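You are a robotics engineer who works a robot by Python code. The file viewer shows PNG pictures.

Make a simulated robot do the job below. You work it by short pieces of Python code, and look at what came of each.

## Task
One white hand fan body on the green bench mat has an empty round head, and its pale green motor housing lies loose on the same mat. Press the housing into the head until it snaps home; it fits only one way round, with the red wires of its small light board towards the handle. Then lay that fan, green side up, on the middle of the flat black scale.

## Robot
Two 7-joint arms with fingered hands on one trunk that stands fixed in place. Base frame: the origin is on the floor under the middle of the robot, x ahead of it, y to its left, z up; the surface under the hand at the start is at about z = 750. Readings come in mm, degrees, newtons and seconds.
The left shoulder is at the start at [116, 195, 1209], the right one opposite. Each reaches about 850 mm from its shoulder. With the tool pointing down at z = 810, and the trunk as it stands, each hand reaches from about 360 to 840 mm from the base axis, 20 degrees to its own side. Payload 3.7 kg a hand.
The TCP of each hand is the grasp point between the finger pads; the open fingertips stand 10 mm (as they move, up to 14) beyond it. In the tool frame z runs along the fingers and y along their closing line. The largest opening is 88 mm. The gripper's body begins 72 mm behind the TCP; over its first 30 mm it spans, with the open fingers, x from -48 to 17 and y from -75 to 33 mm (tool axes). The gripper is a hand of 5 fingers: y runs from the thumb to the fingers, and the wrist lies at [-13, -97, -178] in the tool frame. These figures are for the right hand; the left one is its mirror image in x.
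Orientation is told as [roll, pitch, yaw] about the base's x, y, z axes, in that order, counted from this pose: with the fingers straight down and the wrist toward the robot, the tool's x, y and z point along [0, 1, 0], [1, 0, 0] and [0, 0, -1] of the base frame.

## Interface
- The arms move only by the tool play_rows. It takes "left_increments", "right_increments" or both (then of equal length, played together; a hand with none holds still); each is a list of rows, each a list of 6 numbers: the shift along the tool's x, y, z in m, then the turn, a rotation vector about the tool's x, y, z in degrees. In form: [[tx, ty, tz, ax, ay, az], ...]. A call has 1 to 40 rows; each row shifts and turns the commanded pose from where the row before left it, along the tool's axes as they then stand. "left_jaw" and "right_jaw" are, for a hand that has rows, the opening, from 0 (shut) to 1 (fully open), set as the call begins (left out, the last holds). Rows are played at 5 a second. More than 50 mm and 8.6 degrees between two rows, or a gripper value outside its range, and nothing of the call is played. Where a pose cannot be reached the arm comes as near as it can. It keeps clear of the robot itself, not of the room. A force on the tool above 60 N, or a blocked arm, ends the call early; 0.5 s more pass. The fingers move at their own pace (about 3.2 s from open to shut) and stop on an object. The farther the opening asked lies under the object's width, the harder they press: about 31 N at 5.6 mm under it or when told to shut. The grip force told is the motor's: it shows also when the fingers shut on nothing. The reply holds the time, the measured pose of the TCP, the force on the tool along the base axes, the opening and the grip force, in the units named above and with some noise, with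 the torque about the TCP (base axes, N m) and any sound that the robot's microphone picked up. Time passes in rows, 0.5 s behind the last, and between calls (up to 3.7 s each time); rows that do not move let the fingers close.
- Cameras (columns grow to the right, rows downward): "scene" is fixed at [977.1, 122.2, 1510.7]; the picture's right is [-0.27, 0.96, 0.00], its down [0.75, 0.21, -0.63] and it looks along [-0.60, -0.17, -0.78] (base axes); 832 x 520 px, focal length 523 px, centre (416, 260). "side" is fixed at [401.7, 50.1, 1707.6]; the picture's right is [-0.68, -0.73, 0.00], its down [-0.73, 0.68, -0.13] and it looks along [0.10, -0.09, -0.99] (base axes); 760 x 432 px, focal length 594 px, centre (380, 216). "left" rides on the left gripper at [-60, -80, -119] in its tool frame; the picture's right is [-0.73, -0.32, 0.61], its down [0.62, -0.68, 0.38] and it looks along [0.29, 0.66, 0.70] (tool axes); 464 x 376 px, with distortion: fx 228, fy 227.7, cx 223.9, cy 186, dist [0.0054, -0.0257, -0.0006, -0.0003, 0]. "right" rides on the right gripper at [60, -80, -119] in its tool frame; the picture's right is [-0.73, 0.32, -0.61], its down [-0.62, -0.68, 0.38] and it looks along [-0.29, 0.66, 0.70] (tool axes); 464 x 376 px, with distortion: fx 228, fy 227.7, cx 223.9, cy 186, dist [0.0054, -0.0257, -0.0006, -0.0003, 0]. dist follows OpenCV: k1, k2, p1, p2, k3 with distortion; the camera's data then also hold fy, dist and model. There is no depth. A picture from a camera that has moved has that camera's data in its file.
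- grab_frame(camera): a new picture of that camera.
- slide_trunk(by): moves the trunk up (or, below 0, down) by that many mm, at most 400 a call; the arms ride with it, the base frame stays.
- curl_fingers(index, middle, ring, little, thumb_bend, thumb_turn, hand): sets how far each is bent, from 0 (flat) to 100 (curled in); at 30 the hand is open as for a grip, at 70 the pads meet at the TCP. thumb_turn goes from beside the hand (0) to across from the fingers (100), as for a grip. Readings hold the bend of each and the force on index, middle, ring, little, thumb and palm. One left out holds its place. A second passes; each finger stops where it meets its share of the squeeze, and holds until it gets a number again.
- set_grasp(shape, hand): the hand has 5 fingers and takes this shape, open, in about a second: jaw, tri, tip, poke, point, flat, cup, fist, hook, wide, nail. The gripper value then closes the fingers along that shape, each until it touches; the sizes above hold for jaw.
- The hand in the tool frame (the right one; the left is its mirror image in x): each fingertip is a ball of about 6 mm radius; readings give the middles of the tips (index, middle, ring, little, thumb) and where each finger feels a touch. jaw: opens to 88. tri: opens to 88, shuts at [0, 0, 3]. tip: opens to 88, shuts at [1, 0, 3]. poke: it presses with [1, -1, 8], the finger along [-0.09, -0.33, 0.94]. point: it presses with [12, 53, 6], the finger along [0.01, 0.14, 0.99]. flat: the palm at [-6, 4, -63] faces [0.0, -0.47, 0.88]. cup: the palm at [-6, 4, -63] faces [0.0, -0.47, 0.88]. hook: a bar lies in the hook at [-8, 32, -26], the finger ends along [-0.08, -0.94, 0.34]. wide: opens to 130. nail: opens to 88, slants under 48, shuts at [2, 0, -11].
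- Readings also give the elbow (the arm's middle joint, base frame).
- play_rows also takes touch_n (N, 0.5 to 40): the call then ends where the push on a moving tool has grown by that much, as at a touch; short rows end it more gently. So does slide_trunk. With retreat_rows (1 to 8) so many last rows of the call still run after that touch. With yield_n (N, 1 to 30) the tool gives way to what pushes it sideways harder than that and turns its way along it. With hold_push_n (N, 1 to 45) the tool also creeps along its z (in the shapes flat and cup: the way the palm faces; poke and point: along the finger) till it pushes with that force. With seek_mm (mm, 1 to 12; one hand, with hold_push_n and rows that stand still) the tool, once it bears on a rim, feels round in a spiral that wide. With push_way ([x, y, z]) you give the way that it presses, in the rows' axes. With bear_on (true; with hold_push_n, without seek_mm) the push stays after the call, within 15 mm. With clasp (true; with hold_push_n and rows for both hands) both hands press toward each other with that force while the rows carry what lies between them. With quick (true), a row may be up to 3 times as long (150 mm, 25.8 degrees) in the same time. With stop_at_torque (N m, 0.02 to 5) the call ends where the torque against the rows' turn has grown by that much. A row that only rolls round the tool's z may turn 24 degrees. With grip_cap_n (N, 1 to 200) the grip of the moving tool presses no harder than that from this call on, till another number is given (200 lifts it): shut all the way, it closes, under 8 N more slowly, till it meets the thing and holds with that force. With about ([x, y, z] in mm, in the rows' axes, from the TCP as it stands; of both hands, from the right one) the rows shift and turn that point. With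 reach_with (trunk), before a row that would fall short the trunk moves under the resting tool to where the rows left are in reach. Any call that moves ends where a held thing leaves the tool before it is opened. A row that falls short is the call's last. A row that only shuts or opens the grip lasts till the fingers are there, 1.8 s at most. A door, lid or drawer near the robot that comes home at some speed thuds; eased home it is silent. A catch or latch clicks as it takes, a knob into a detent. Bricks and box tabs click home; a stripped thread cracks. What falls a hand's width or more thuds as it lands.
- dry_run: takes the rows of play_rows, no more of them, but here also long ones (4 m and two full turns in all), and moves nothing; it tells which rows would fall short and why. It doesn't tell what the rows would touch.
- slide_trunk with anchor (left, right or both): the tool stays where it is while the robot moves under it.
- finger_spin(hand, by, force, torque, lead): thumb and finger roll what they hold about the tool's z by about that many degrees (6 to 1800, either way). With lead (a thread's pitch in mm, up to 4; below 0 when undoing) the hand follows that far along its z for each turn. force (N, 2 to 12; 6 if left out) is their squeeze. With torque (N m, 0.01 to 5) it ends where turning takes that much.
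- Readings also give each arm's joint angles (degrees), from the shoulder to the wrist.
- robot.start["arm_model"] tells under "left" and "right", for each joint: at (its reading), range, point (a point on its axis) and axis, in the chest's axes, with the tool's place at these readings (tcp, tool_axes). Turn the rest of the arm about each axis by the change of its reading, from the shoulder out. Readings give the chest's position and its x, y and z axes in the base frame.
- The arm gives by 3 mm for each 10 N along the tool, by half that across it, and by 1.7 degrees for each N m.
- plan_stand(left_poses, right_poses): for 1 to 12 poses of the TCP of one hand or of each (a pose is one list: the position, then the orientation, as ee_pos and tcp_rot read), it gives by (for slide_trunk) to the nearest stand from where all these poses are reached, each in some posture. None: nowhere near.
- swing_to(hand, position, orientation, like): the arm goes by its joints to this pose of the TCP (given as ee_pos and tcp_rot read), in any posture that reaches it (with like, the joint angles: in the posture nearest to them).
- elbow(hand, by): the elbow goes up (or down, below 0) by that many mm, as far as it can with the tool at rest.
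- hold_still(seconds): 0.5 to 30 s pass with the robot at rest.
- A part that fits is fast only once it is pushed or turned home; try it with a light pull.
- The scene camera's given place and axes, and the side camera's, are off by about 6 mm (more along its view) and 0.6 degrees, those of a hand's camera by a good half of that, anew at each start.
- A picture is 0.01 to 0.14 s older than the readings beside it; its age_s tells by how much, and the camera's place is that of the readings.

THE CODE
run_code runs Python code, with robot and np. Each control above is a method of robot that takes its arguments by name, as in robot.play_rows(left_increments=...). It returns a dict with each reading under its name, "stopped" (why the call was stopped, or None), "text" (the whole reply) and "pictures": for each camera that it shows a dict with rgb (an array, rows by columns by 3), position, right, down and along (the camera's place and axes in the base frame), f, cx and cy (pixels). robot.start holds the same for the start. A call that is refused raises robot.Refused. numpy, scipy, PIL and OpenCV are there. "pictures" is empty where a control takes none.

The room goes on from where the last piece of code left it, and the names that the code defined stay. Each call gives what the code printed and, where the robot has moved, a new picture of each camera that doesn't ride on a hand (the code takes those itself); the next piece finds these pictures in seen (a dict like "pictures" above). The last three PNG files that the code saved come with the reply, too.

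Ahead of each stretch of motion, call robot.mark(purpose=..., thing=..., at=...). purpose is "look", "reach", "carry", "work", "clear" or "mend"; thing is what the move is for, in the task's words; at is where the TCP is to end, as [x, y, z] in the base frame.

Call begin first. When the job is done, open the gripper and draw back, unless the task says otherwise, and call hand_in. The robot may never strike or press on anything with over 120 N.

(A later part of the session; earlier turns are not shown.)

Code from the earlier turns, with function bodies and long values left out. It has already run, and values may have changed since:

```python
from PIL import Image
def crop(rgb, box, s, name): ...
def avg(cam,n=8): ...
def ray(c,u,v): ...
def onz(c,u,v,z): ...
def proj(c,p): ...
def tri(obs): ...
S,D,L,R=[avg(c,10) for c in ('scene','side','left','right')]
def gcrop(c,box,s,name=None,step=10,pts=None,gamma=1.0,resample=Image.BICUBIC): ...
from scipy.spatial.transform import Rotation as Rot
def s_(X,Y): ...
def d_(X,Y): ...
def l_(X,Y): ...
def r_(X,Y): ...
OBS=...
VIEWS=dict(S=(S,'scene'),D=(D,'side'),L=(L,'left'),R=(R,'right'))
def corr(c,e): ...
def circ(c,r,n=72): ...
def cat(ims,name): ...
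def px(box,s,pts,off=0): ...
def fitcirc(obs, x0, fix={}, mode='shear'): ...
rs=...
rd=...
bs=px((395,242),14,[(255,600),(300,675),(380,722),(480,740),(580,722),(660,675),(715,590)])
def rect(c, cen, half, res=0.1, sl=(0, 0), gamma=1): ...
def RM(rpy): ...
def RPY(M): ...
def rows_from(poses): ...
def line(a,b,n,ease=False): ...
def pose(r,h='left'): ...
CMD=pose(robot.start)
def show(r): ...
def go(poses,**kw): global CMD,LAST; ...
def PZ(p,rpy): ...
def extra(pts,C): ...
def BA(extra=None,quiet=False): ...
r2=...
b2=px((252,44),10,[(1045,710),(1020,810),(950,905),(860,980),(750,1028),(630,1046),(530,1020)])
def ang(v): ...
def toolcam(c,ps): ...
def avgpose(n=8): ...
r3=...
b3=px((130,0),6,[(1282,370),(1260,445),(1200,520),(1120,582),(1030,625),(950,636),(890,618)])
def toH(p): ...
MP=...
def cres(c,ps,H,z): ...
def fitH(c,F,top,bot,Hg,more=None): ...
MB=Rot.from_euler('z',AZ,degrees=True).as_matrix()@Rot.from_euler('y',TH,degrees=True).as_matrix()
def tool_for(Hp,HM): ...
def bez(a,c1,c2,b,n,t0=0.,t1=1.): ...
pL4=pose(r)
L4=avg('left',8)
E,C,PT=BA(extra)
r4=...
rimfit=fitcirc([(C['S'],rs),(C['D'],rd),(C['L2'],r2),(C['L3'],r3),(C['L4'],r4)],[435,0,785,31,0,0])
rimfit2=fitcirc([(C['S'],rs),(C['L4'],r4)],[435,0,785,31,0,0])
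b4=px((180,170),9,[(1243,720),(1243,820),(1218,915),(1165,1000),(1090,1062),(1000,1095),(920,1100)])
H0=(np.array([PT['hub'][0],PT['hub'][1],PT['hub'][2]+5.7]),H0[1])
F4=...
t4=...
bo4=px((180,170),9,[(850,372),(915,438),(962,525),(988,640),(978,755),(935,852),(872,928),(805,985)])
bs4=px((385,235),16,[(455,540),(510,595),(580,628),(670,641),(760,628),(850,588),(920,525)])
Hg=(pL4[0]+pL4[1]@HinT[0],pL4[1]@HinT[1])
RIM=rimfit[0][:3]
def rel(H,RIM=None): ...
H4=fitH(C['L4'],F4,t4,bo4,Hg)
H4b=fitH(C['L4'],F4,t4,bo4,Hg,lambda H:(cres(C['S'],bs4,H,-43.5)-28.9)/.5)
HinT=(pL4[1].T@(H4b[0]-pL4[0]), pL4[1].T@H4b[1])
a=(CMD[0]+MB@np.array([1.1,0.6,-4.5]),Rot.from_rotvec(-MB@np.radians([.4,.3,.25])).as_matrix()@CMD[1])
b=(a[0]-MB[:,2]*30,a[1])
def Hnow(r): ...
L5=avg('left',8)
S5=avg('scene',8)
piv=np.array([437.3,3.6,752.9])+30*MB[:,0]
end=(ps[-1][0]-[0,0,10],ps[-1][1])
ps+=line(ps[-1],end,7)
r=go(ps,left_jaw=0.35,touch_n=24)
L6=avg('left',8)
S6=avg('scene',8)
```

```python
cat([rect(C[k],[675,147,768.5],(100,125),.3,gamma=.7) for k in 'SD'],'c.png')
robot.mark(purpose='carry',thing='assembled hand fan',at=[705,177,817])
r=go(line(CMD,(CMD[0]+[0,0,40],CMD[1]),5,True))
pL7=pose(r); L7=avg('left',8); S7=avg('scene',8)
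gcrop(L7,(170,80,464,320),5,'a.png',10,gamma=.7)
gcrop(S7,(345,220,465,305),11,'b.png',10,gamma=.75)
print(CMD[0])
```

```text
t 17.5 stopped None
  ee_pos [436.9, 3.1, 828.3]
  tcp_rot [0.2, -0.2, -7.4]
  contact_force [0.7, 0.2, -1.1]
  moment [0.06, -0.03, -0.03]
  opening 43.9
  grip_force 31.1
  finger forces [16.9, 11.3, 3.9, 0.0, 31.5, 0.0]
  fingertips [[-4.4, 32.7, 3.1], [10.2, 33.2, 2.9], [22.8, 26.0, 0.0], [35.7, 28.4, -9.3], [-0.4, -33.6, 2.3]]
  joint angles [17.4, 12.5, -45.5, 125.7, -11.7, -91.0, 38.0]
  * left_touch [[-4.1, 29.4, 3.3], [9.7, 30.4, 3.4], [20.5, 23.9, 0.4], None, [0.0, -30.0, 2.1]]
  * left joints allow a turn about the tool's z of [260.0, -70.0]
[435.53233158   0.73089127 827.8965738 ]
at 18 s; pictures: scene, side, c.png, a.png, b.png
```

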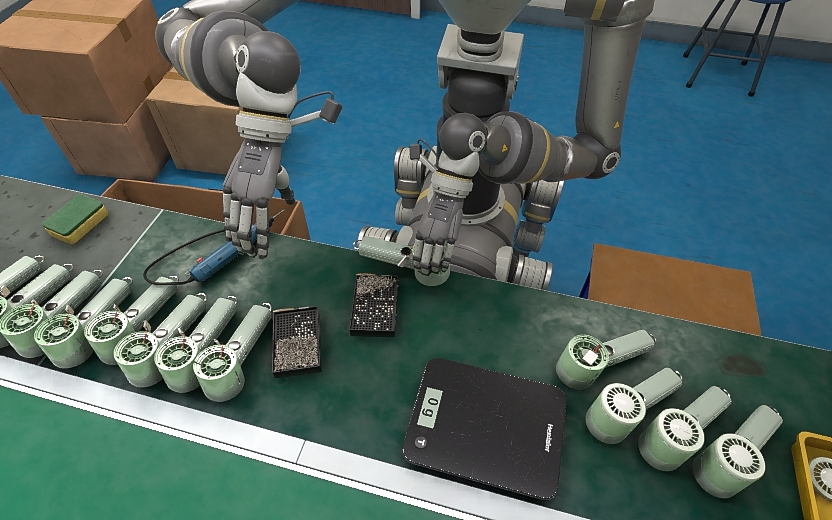

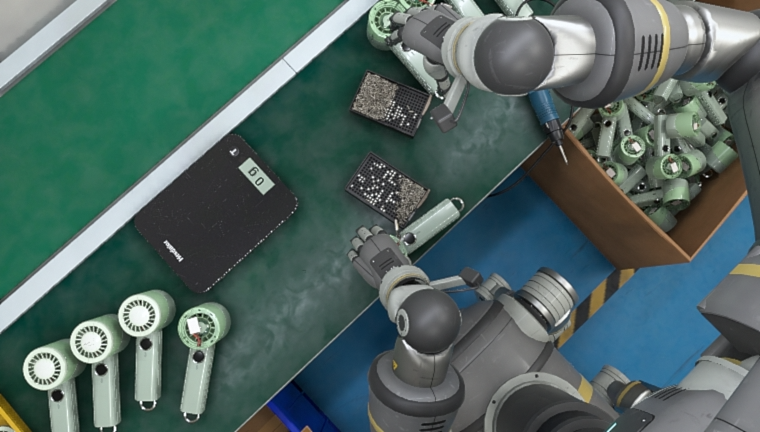

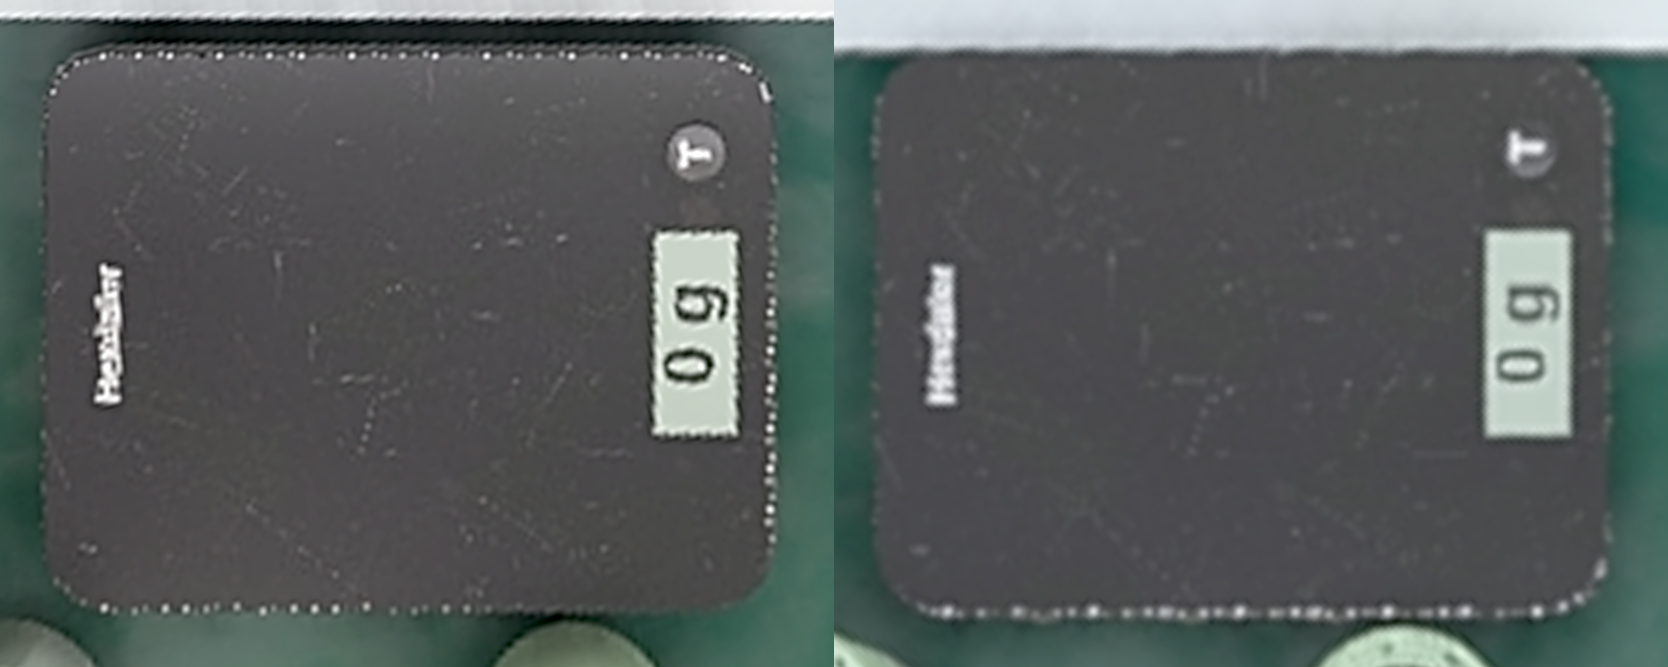

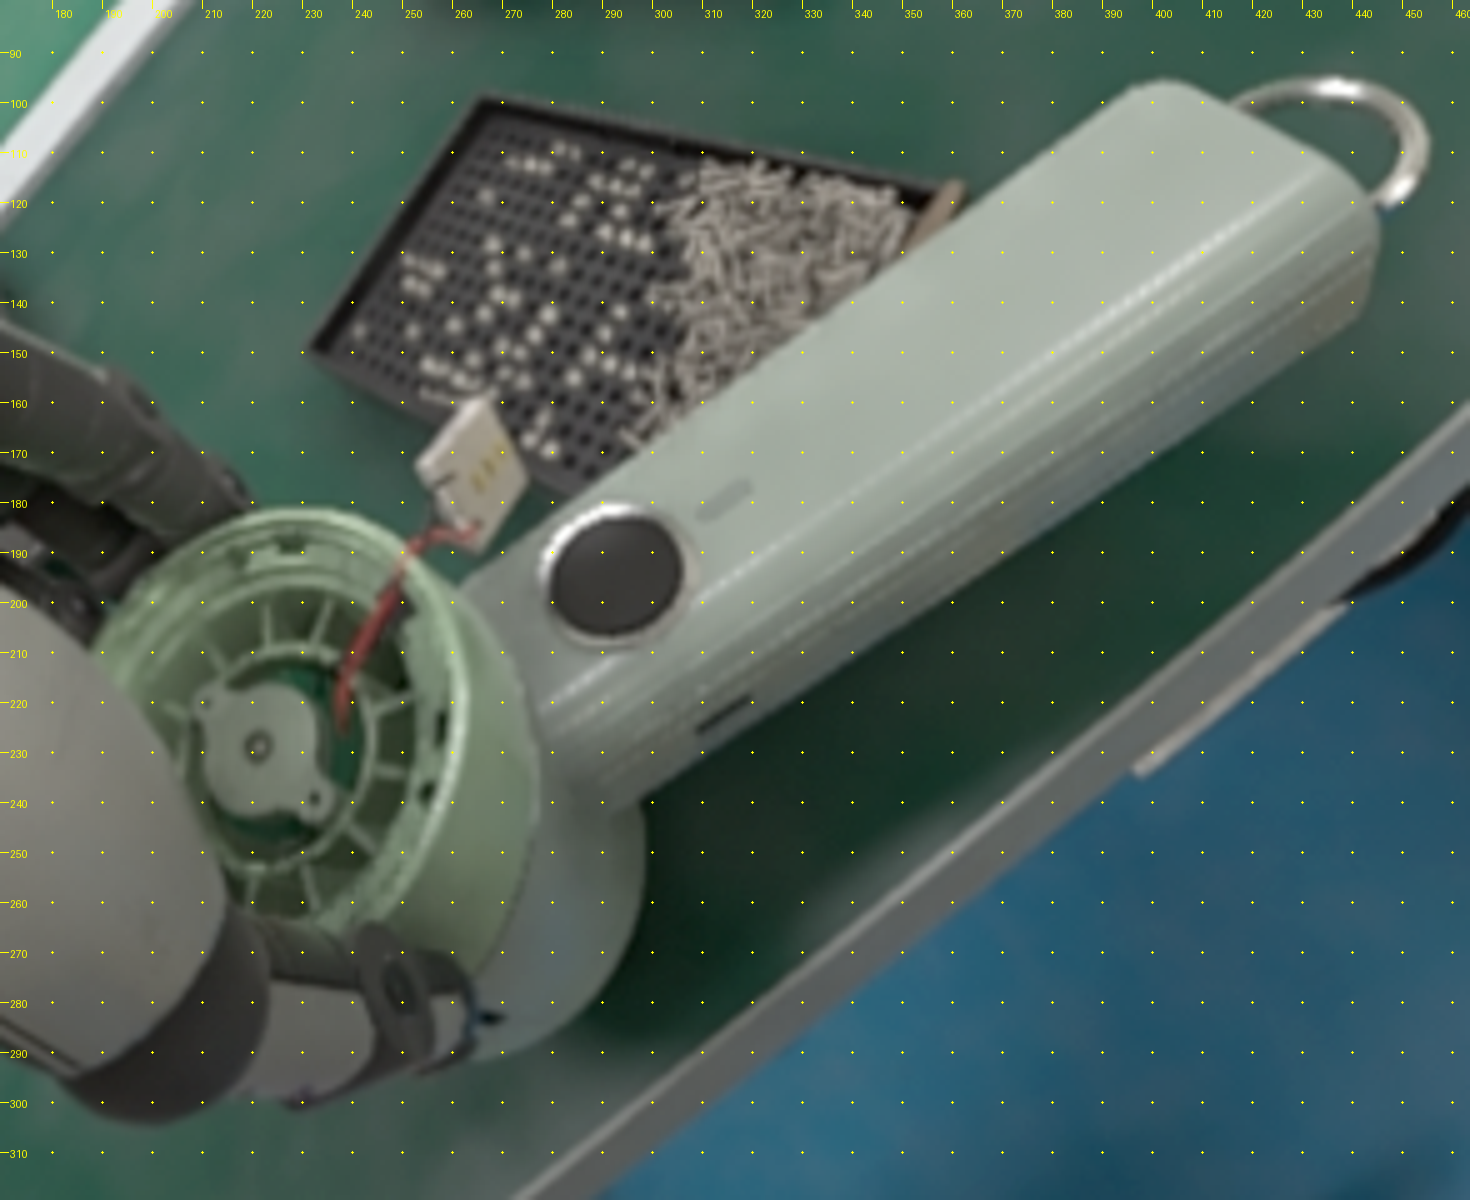

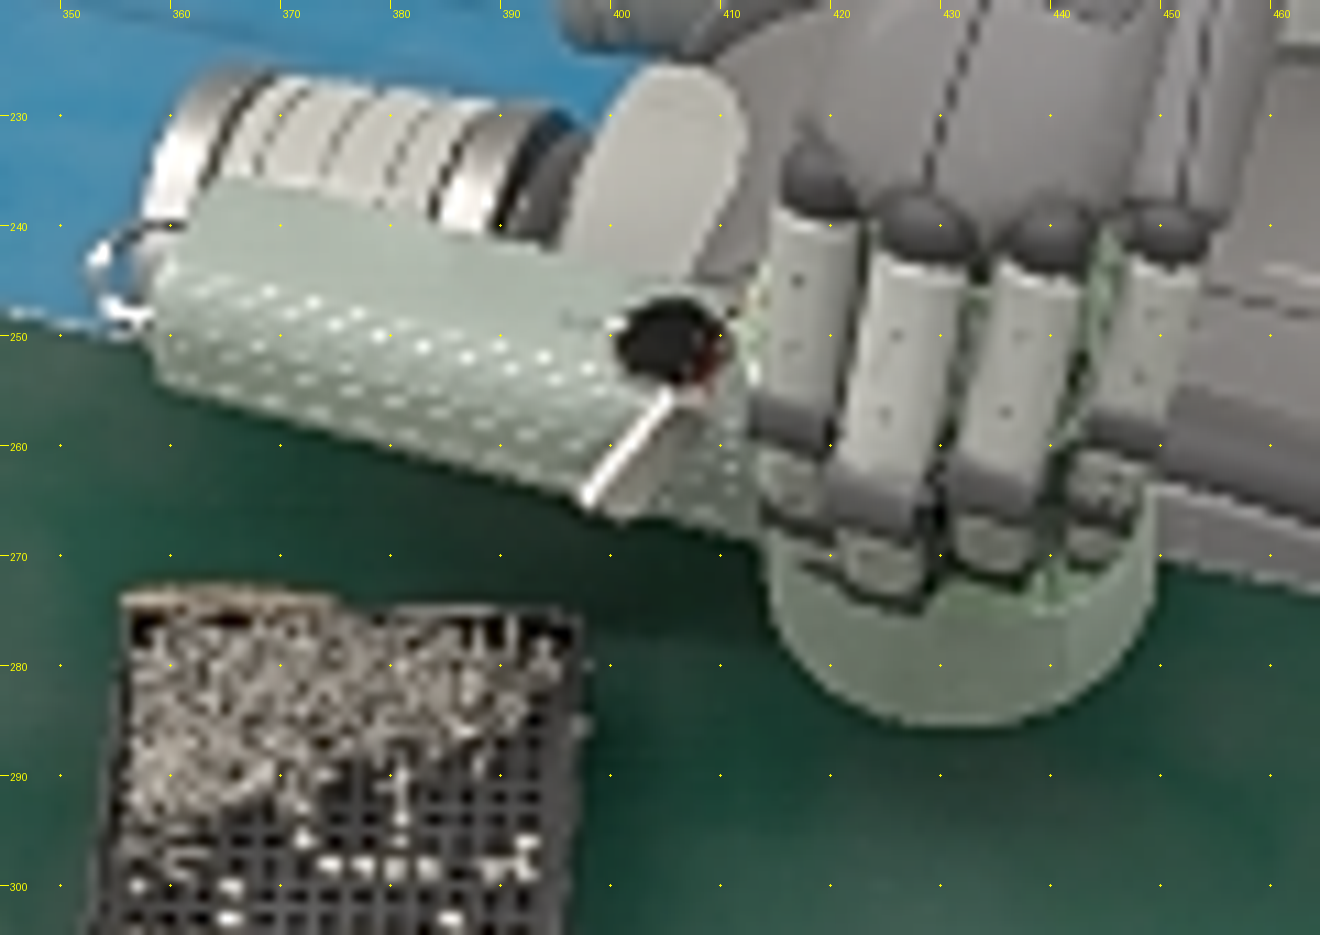

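```python
c7=corr(L7,E['left'])
q=lambda X,Y:(170+X/5-.5,80+Y/5-.5)
F7=dict(hub=q(258,746),e1=q(209,704),e2=q(315,798),h1=q(240,558),h2=q(428,793),s1=q(289,546),s2=q(441,727))
t7=[q(*p) for p in [(98,645),(140,585),(200,535),(260,512),(320,507),(380,528),(440,600),(465,690),(465,770),(445,850)]]
Hg=Hnow(LAST)
# body points fixed to the housing now
BP=dict(button=MB.T@(PT['button']-RIM)-[0,0,28.5],mark=MB.T@(PT['mark']-RIM)-[0,0,28.5])
MP.update(BP); F7.update(button=q(615,574),mark=q(724,501))
H7=fitH(c7,F7,t7,[],Hg)
print('tilt',np.degrees(np.arcsin(-H7[1][2,0])),np.degrees(np.arcsin(H7[1][2,1])),ang(H7[1][:,0]),H7[0])
HinT=(pL7[1].T@(H7[0]-pL7[0]), pL7[1].T@H7[1]); print(HinT[0])
SC=np.array([675.7,149.,768.5]); az=228.
MF=Rot.from_euler('z',az,degrees=True).as_matrix()@Rot.from_euler('y',6.0,degrees=True).as_matrix()
u=np.array([np.cos(np.radians(az)),np.sin(np.radians(az)),0])
pivF=SC-u*15
topF=pivF-30*MF[:,0]+61.3*MF[:,2]
TG=tool_for(topF,MF); print(topF,TG[0],RPY(TG[1]))
pre=(TG[0]+[0,0,8],TG[1])
path=bez(CMD,CMD[0]+[25,25,40],pre[0]+[-15,-10,50],pre,14,0,.9)
for p,M in path: print(p.round(0),RPY(M).round(0))
print(np.abs(np.array(rows_from([CMD]+path))).max(0))
print(robot.dry_run(left_increments=rows_from([CMD]+path+[TG]))['text'])
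```

```text
dx [-0.66 -1.82  0.85  4.1   0.06 -0.13] sd [0.33 0.16 0.47 0.4  0.44 0.3 ] res [ 1.2  1.3  0.1 -2.   0.4  1.9  0.9  2.2 -1.3 -0.5  1.4  0.5  0.   0.7 -0.7  0.6 -0.6 -1.5 -2.4 -0.7  0.2 -0.3 -0.3 -1.  -2.2 -1.5  0.4  2.4]
tilt 4.608622802985203 -0.5479080305263326 -95.97351019029944 [437.7331842    2.3021306  841.59195618]
[ -0.63752347   0.97539874 -13.29093871]
[701.41339247 177.55761548 832.60004608] [701.52012004 178.84781825 819.32108239] [  1.60487799  -0.71180368 -43.48848904]
[440.   5. 833.] [-0. -0. -9.]
[448.  11. 839.] [  0.  -0. -11.]
[463.  22. 845.] [  0.  -0. -14.]
[483.  36. 851.] [  0.  -0. -17.]
[509.  54. 856.] [  0.  -1. -21.]
[540.  74. 860.] [  1.  -1. -24.]
[572.  95. 861.] [  1.  -1. -28.]
[605. 116. 861.] [  1.  -1. -32.]
[634. 136. 858.] [  1.  -1. -35.]
[659. 152. 854.] [  1.  -1. -38.]
[678. 164. 847.] [  1.  -1. -41.]
[691. 172. 840.] [  2.  -1. -43.]
[698. 177. 833.] [  2.  -1. -43.]
[702. 179. 827.] [  2.  -1. -43.]
[0.03383685 0.02129866 0.0074143  0.09090525 0.14332883 3.697913  ]
every row is in reach
left fingertips at the last pose, as now bent (base frame): [[723.0, 155.0, 817.0], [733.0, 165.0, 818.0], [738.0, 178.0, 821.0], [747.0, 187.0, 831.0], [678.0, 203.0, 818.0]]
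at 18 s; pictures: scene, side
```

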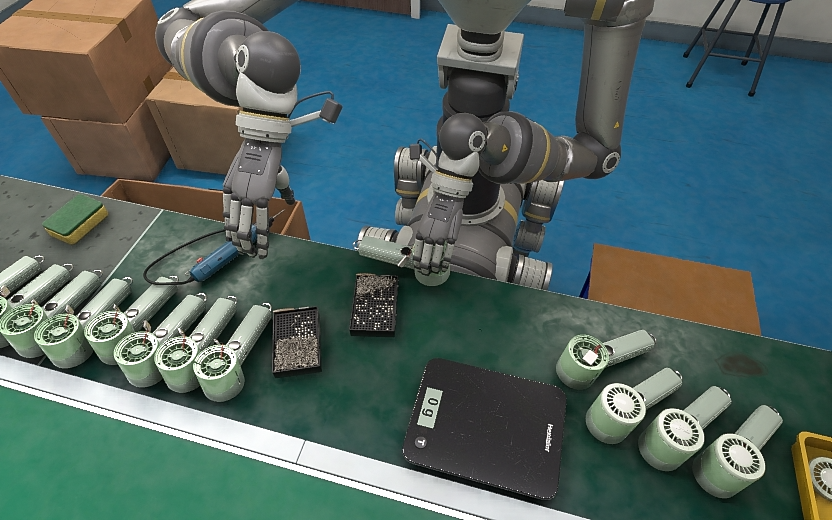

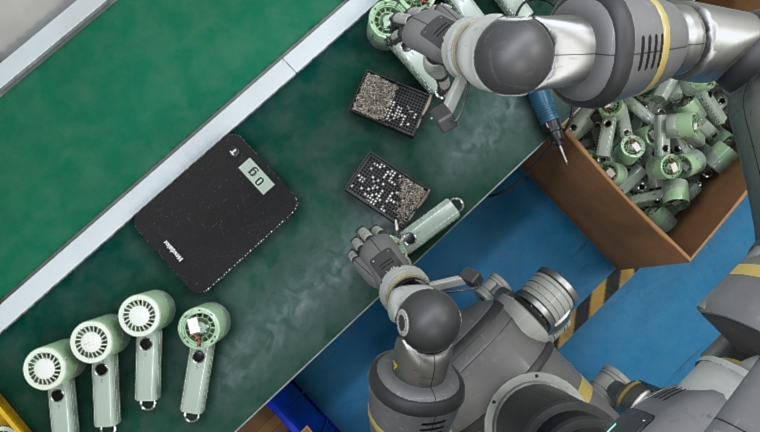

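```python
TG=(TG[0],RM([0.6,-0.6,-43.5])); pre=(TG[0]+[0,0,9],TG[1])
path=bez(CMD,CMD[0]+[20,20,48],pre[0]+[-15,-10,52],pre,14,0,.9)
robot.mark(purpose='carry',thing='assembled hand fan onto the black scale',at=[float(v) for v in TG[0]])
r=go(path)
if not r['stopped'] and r['left_contact_force'][2]<1:
    r=go(line(CMD,(TG[0]-[0,0,3],TG[1]),5),touch_n=2.5)
L8=avg('left',6); S8=avg('scene',6); D8=avg('side',6)
gcrop(L8,(130,60,464,340),4,'a.png',20,gamma=.7)
cat([gcrop(S8,(390,330,600,510),4,None,20,gamma=.75),gcrop(D8,(120,120,320,310),4,None,20,gamma=.75)],'b.png')
```

```text
t 20.8 stopped None
  ee_pos [701.9, 180.4, 829.1]
  tcp_rot [0.5, -0.5, -43.3]
  contact_force [-0.7, 0.3, -1.3]
  moment [0.03, -0.07, 0.01]
  opening 43.3
  grip_force 31.8
  finger forces [17.3, 10.2, 3.1, 0.0, 31.0, 0.0]
  fingertips [[-4.7, 32.7, 2.8], [9.2, 33.2, 2.5], [23.8, 26.9, 0.1], [35.7, 28.4, -9.3], [-0.4, -33.6, 2.3]]
  joint angles [52.9, 24.1, -28.3, 68.5, 54.1, -64.8, -31.7]
  * left_touch [[-4.9, 29.8, 3.0], [9.0, 29.7, 2.6], [22.2, 23.4, -0.3], None, [-0.6, -29.2, 1.8]]
  * left joints allow a turn about the tool's z of [50.0, -150.0]
t 22.1 stopped None
  ee_pos [702.4, 180.1, 817.6]
  tcp_rot [0.5, -0.5, -43.3]
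  contact_force [0.3, 0.5, -0.1]
  moment [0.05, -0.01, -0.02]
  opening 43.3
  grip_force 31.1
  finger forces [17.3, 10.2, 3.3, 0.0, 31.0, 0.1]
  fingertips [[-4.7, 32.7, 2.8], [9.2, 33.2, 2.5], [23.8, 26.9, 0.1], [35.7, 28.4, -9.3], [-0.4, -33.6, 2.3]]
  joint angles [52.7, 23.4, -28.4, 66.5, 54.2, -63.3, -33.1]
  * left_touch [[-5.1, 30.4, 2.2], [9.4, 29.9, 3.3], [21.6, 22.2, 0.2], None, [0.1, -29.6, 2.6]]
  * left joints allow a turn about the tool's z of [40.0, -140.0]
at 22 s; pictures: scene, side, a.png, b.png
```

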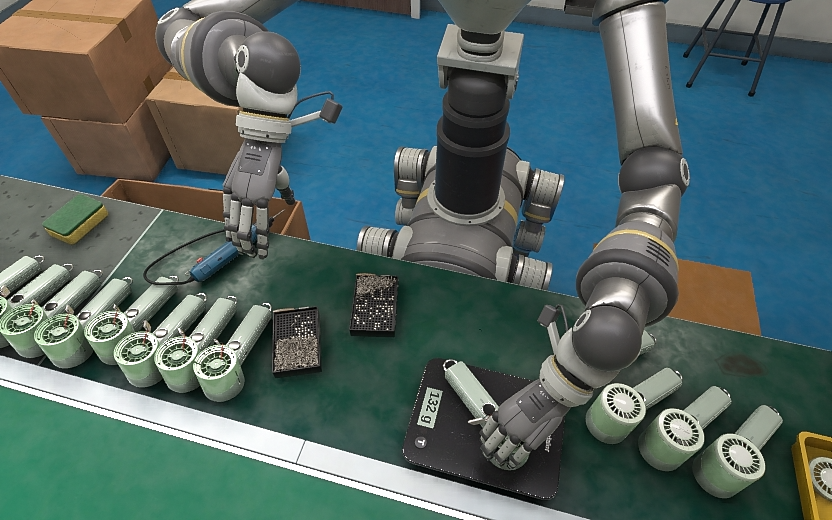

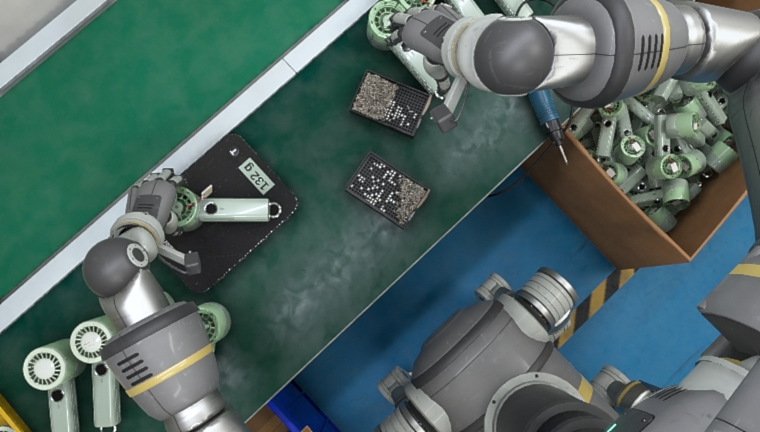

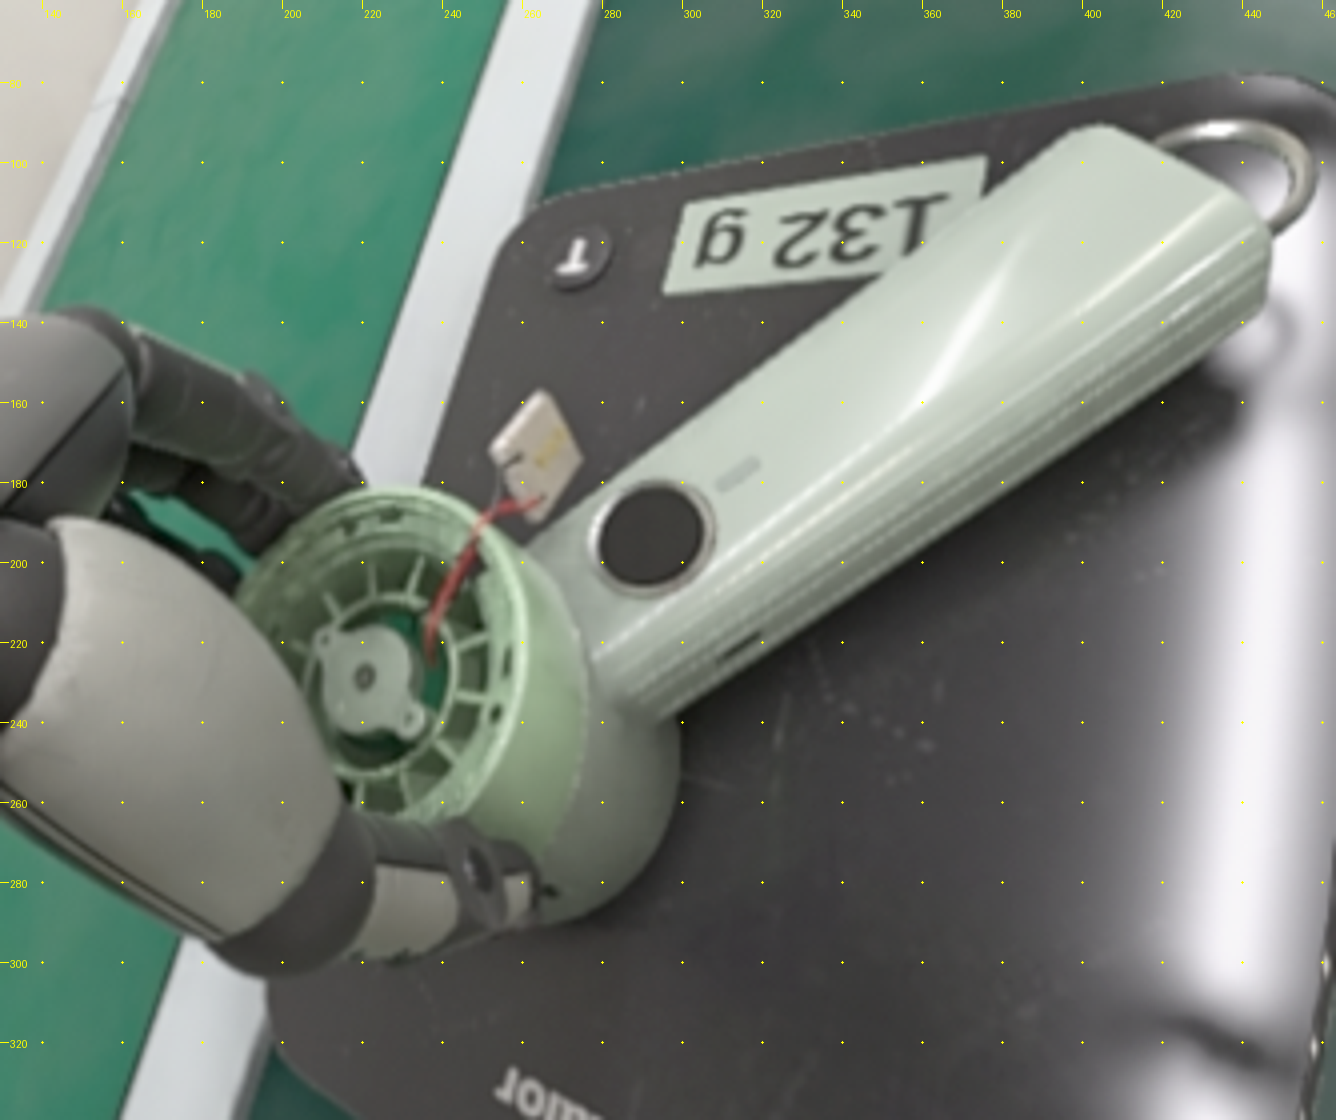

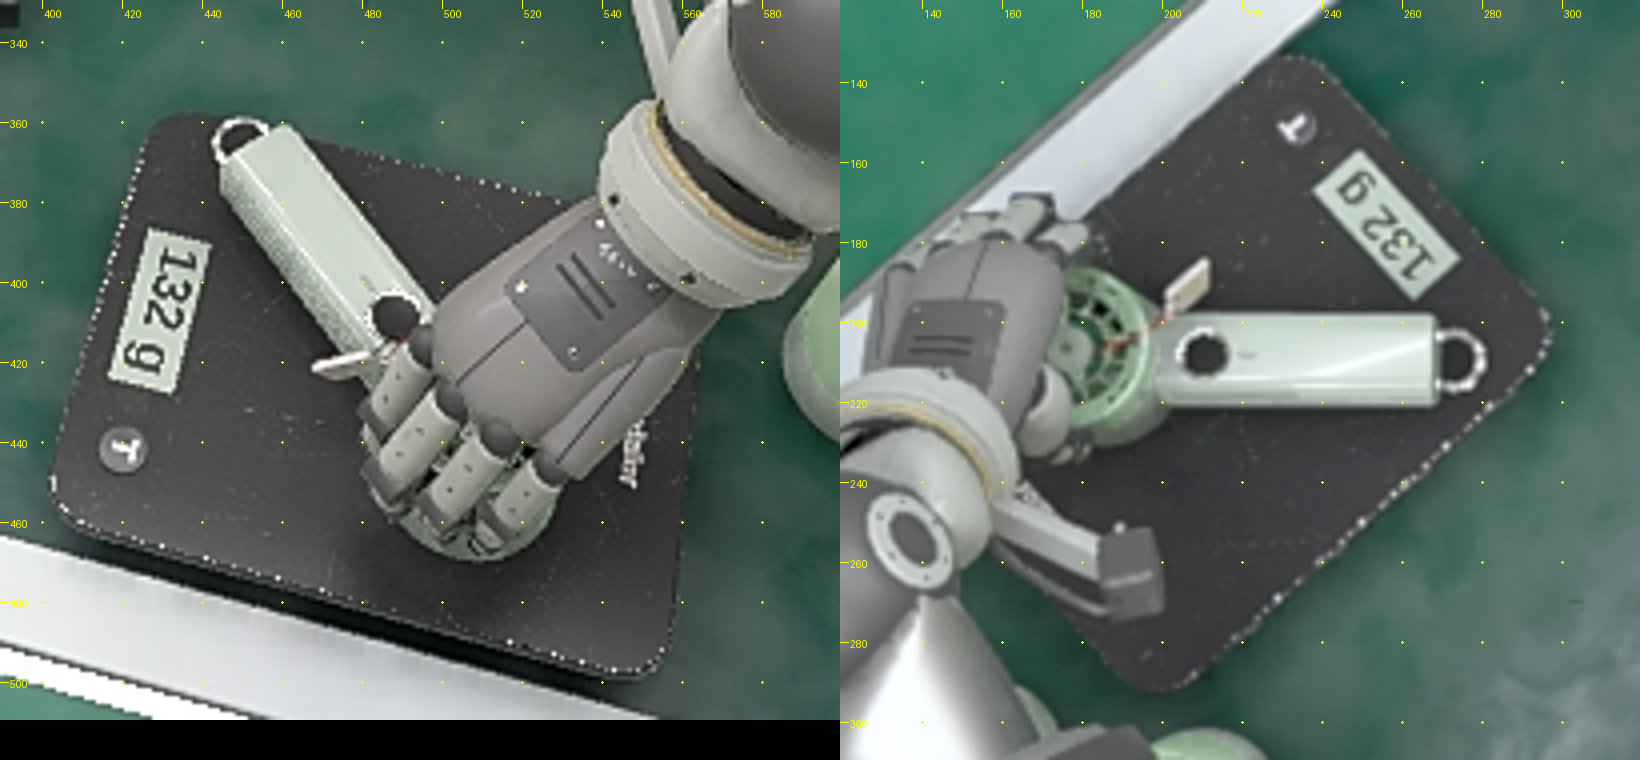

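```python
end=PZ([620,230,975],[0,0,-30])
robot.mark(purpose='clear',thing='assembled hand fan',at=[620,230,975])
r=go([CMD],left_jaw=1.0)
if r['left_opening']>78:
    r=go(bez(CMD,CMD[0]+[0,0,90],end[0]+[40,-25,-20],end,10,.3,1))
S9=avg('scene',8); D9=avg('side',8); L9=avg('left',6)
cS=corr(S9,E['scene']); cD=corr(D9,E['side']); cL=corr(L9,E['left'])
cat([gcrop(S9,(390,330,600,510),4,None,20,gamma=.75),gcrop(D9,(120,120,320,310),4,None,20,gamma=.75)],'a.png')
gcrop(L9,(160,60,464,340),4,'b.png',20,gamma=.7)
Image.fromarray(np.clip(np.abs(S9['rgb'].astype(int)-S['rgb'])*3,0,255).astype(np.uint8)).save('c.png')
```

```text
t 24.0 stopped None
  ee_pos [703.0, 180.9, 817.0]
  tcp_rot [0.4, -0.5, -43.3]
  contact_force [0.7, -0.9, -0.2]
  moment [-0.02, -0.02, 0.0]
  opening 87.8
  grip_force 0.0
  finger forces [0.0, 0.0, 0.1, 0.0, 0.0, 0.0]
  fingertips [[-5.8, 49.3, 2.4], [8.7, 49.0, 4.2], [22.8, 50.6, 0.4], [35.5, 45.4, -15.3], [-0.7, -51.0, 0.6]]
  joint angles [52.6, 23.4, -28.4, 66.4, 54.2, -63.3, -33.1]
  * left_mean force [-0.02, 0.01, 0.32]
  * right_mean force [0.05, 0.08, 0.06]
  * left joints allow a turn about the tool's z of [40.0, -140.0]
t 26.4 stopped None
  ee_pos [620.4, 231.8, 976.2]
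  tcp_rot [0.4, 0.1, -30.1]
  contact_force [-0.2, -0.2, -0.1]
  moment [0.0, 0.0, -0.01]
  opening 87.8
  grip_force 0.1
  finger forces [0.1, 0.0, 0.0, 0.0, 0.0, 0.0]
  fingertips [[-5.8, 49.3, 2.4], [8.7, 49.0, 4.2], [22.8, 50.6, 0.4], [35.7, 48.7, -15.3], [-0.7, -50.6, 0.5]]
  joint angles [48.2, 38.8, -19.1, 104.3, 53.0, -84.9, -1.7]
  * left joints allow a turn about the tool's z of [170.0, -70.0]
at 26 s; pictures: scene, side, a.png, b.png, c.png
```

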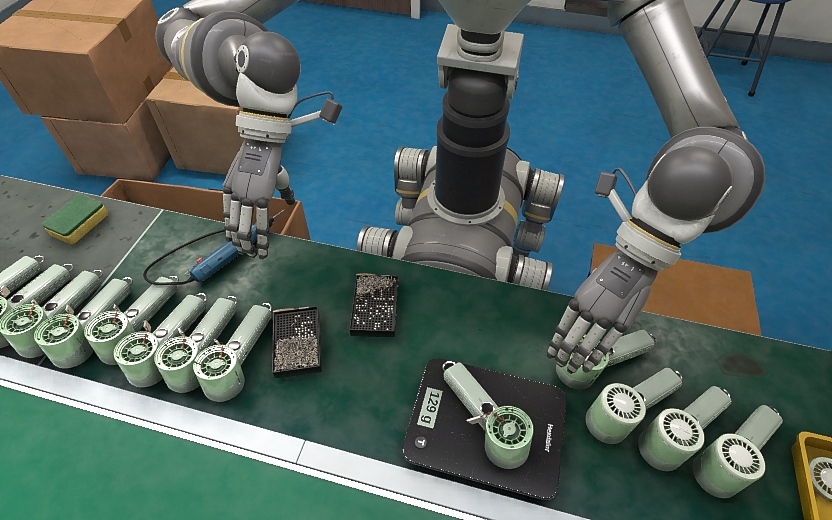

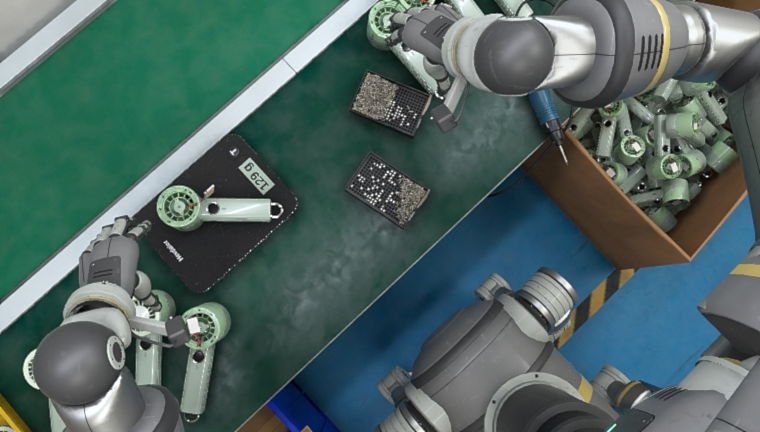

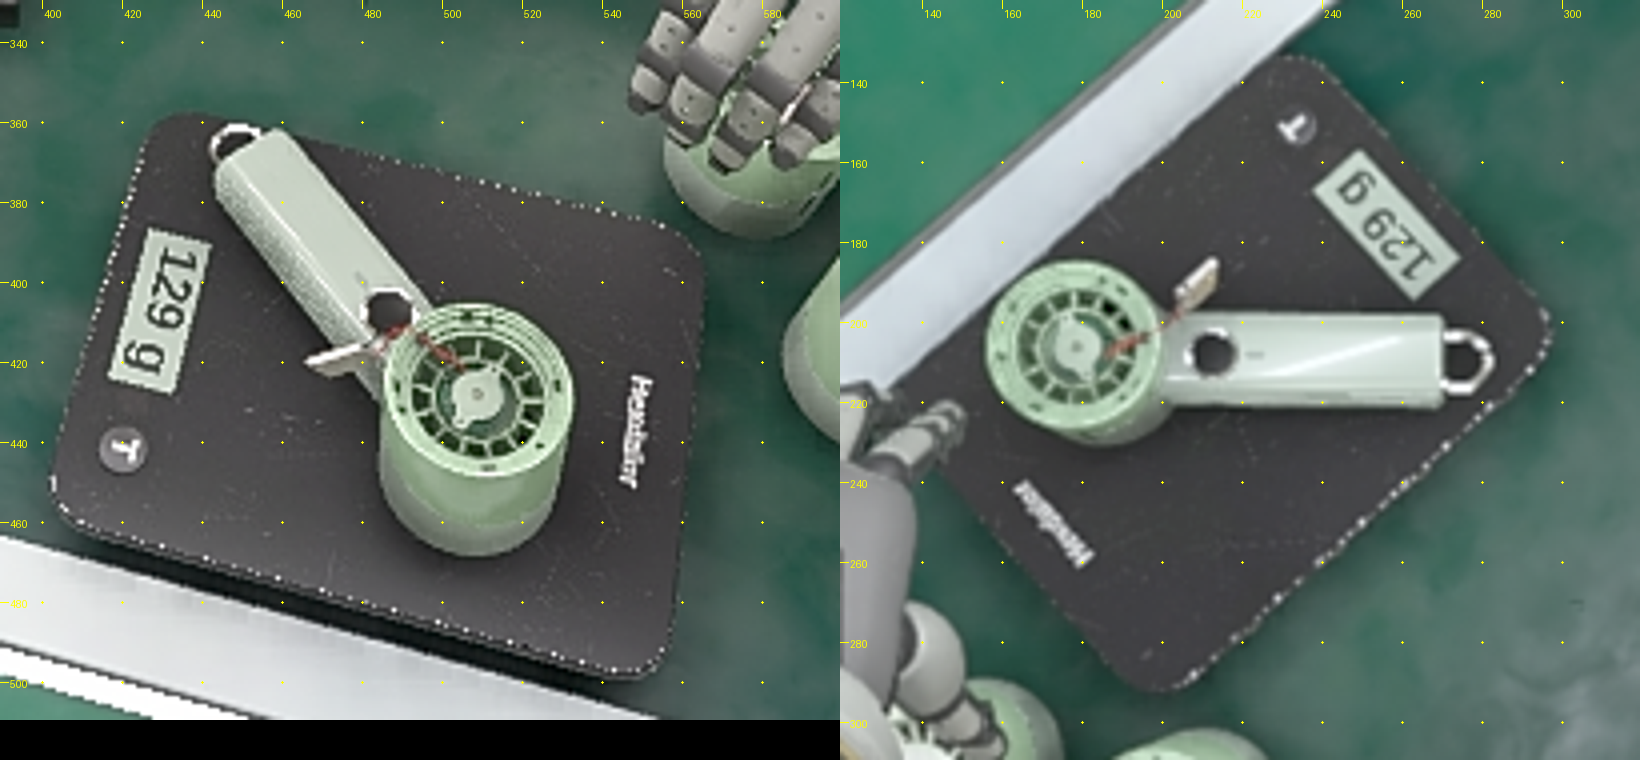

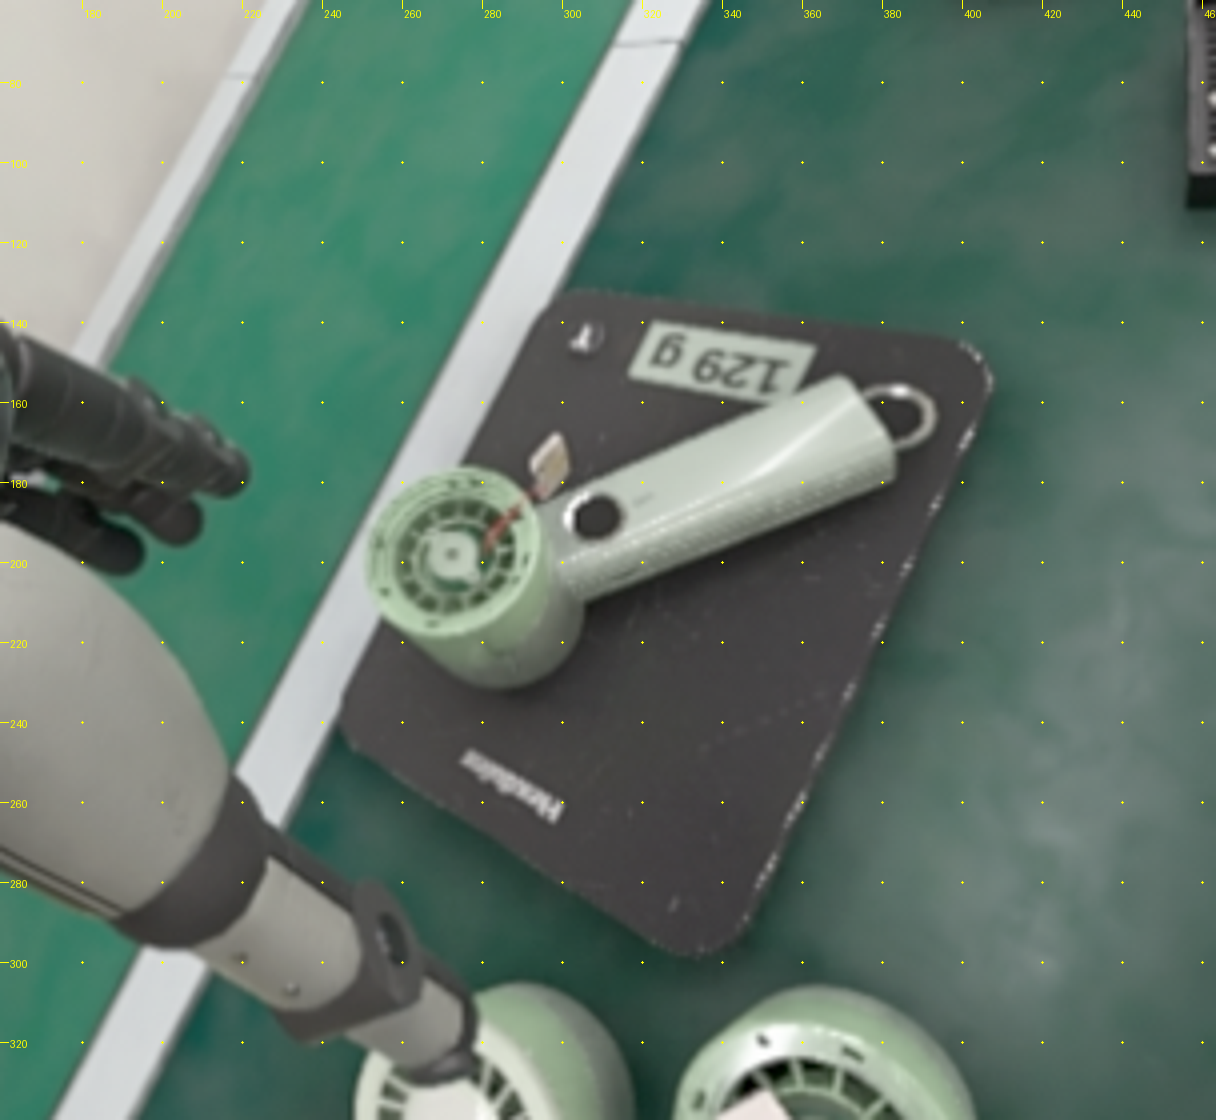

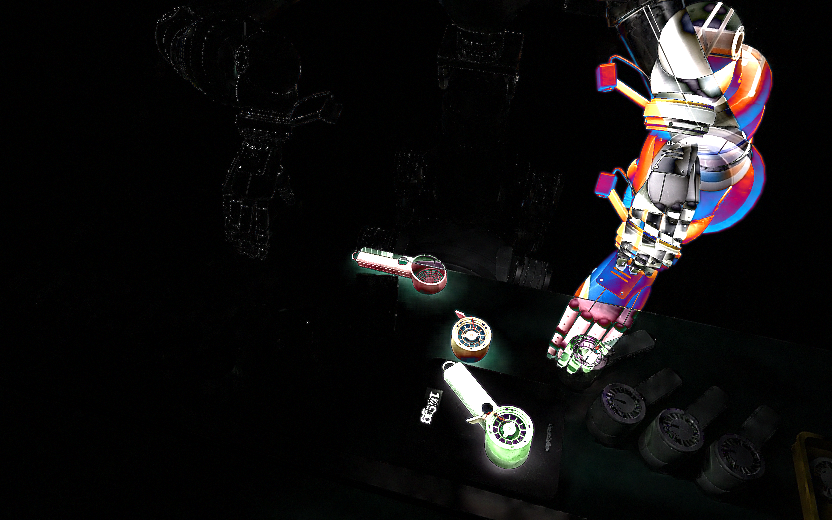

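```python
hub=tri([(cS,*px((390,330),4,[(477,395)])[0]),(cD,*px((120,120),4,[(1076,347)],840)[0]),(cL,*px((160,60),4,[(451,554)])[0])])
bt=tri([(cS,*px((390,330),4,[(389,311)])[0]),(cD,*px((120,120),4,[(1213,354)],840)[0]),(cL,*px((160,60),4,[(596,515)])[0])])
print(hub,bt)
print('hub over scale',hub[0][2]-768.5,'finished fan hub over mat',PT['hub2'][2]-749.5,'button from scale middle',(bt[0]-SC)[:2])
```

```text
(array([701.27772305, 178.30797148, 827.91247017]), [array([0.3, 0.1]), array([ 0.5, -0. ]), array([-0.3, -0. ])]) (array([670.73104506, 144.85919114, 807.49982511]), [array([ 0. , -0.1]), array([ 0.3, -0.1]), array([-0.4,  0.1])])
hub over scale 59.412470169159405 finished fan hub over mat 60.55967973427016 button from scale middle [-4.96895494 -4.14080886]
at 26 s; pictures: none, as the robot has not moved
```

Request:
hand_in()

```text
Handed in.
```

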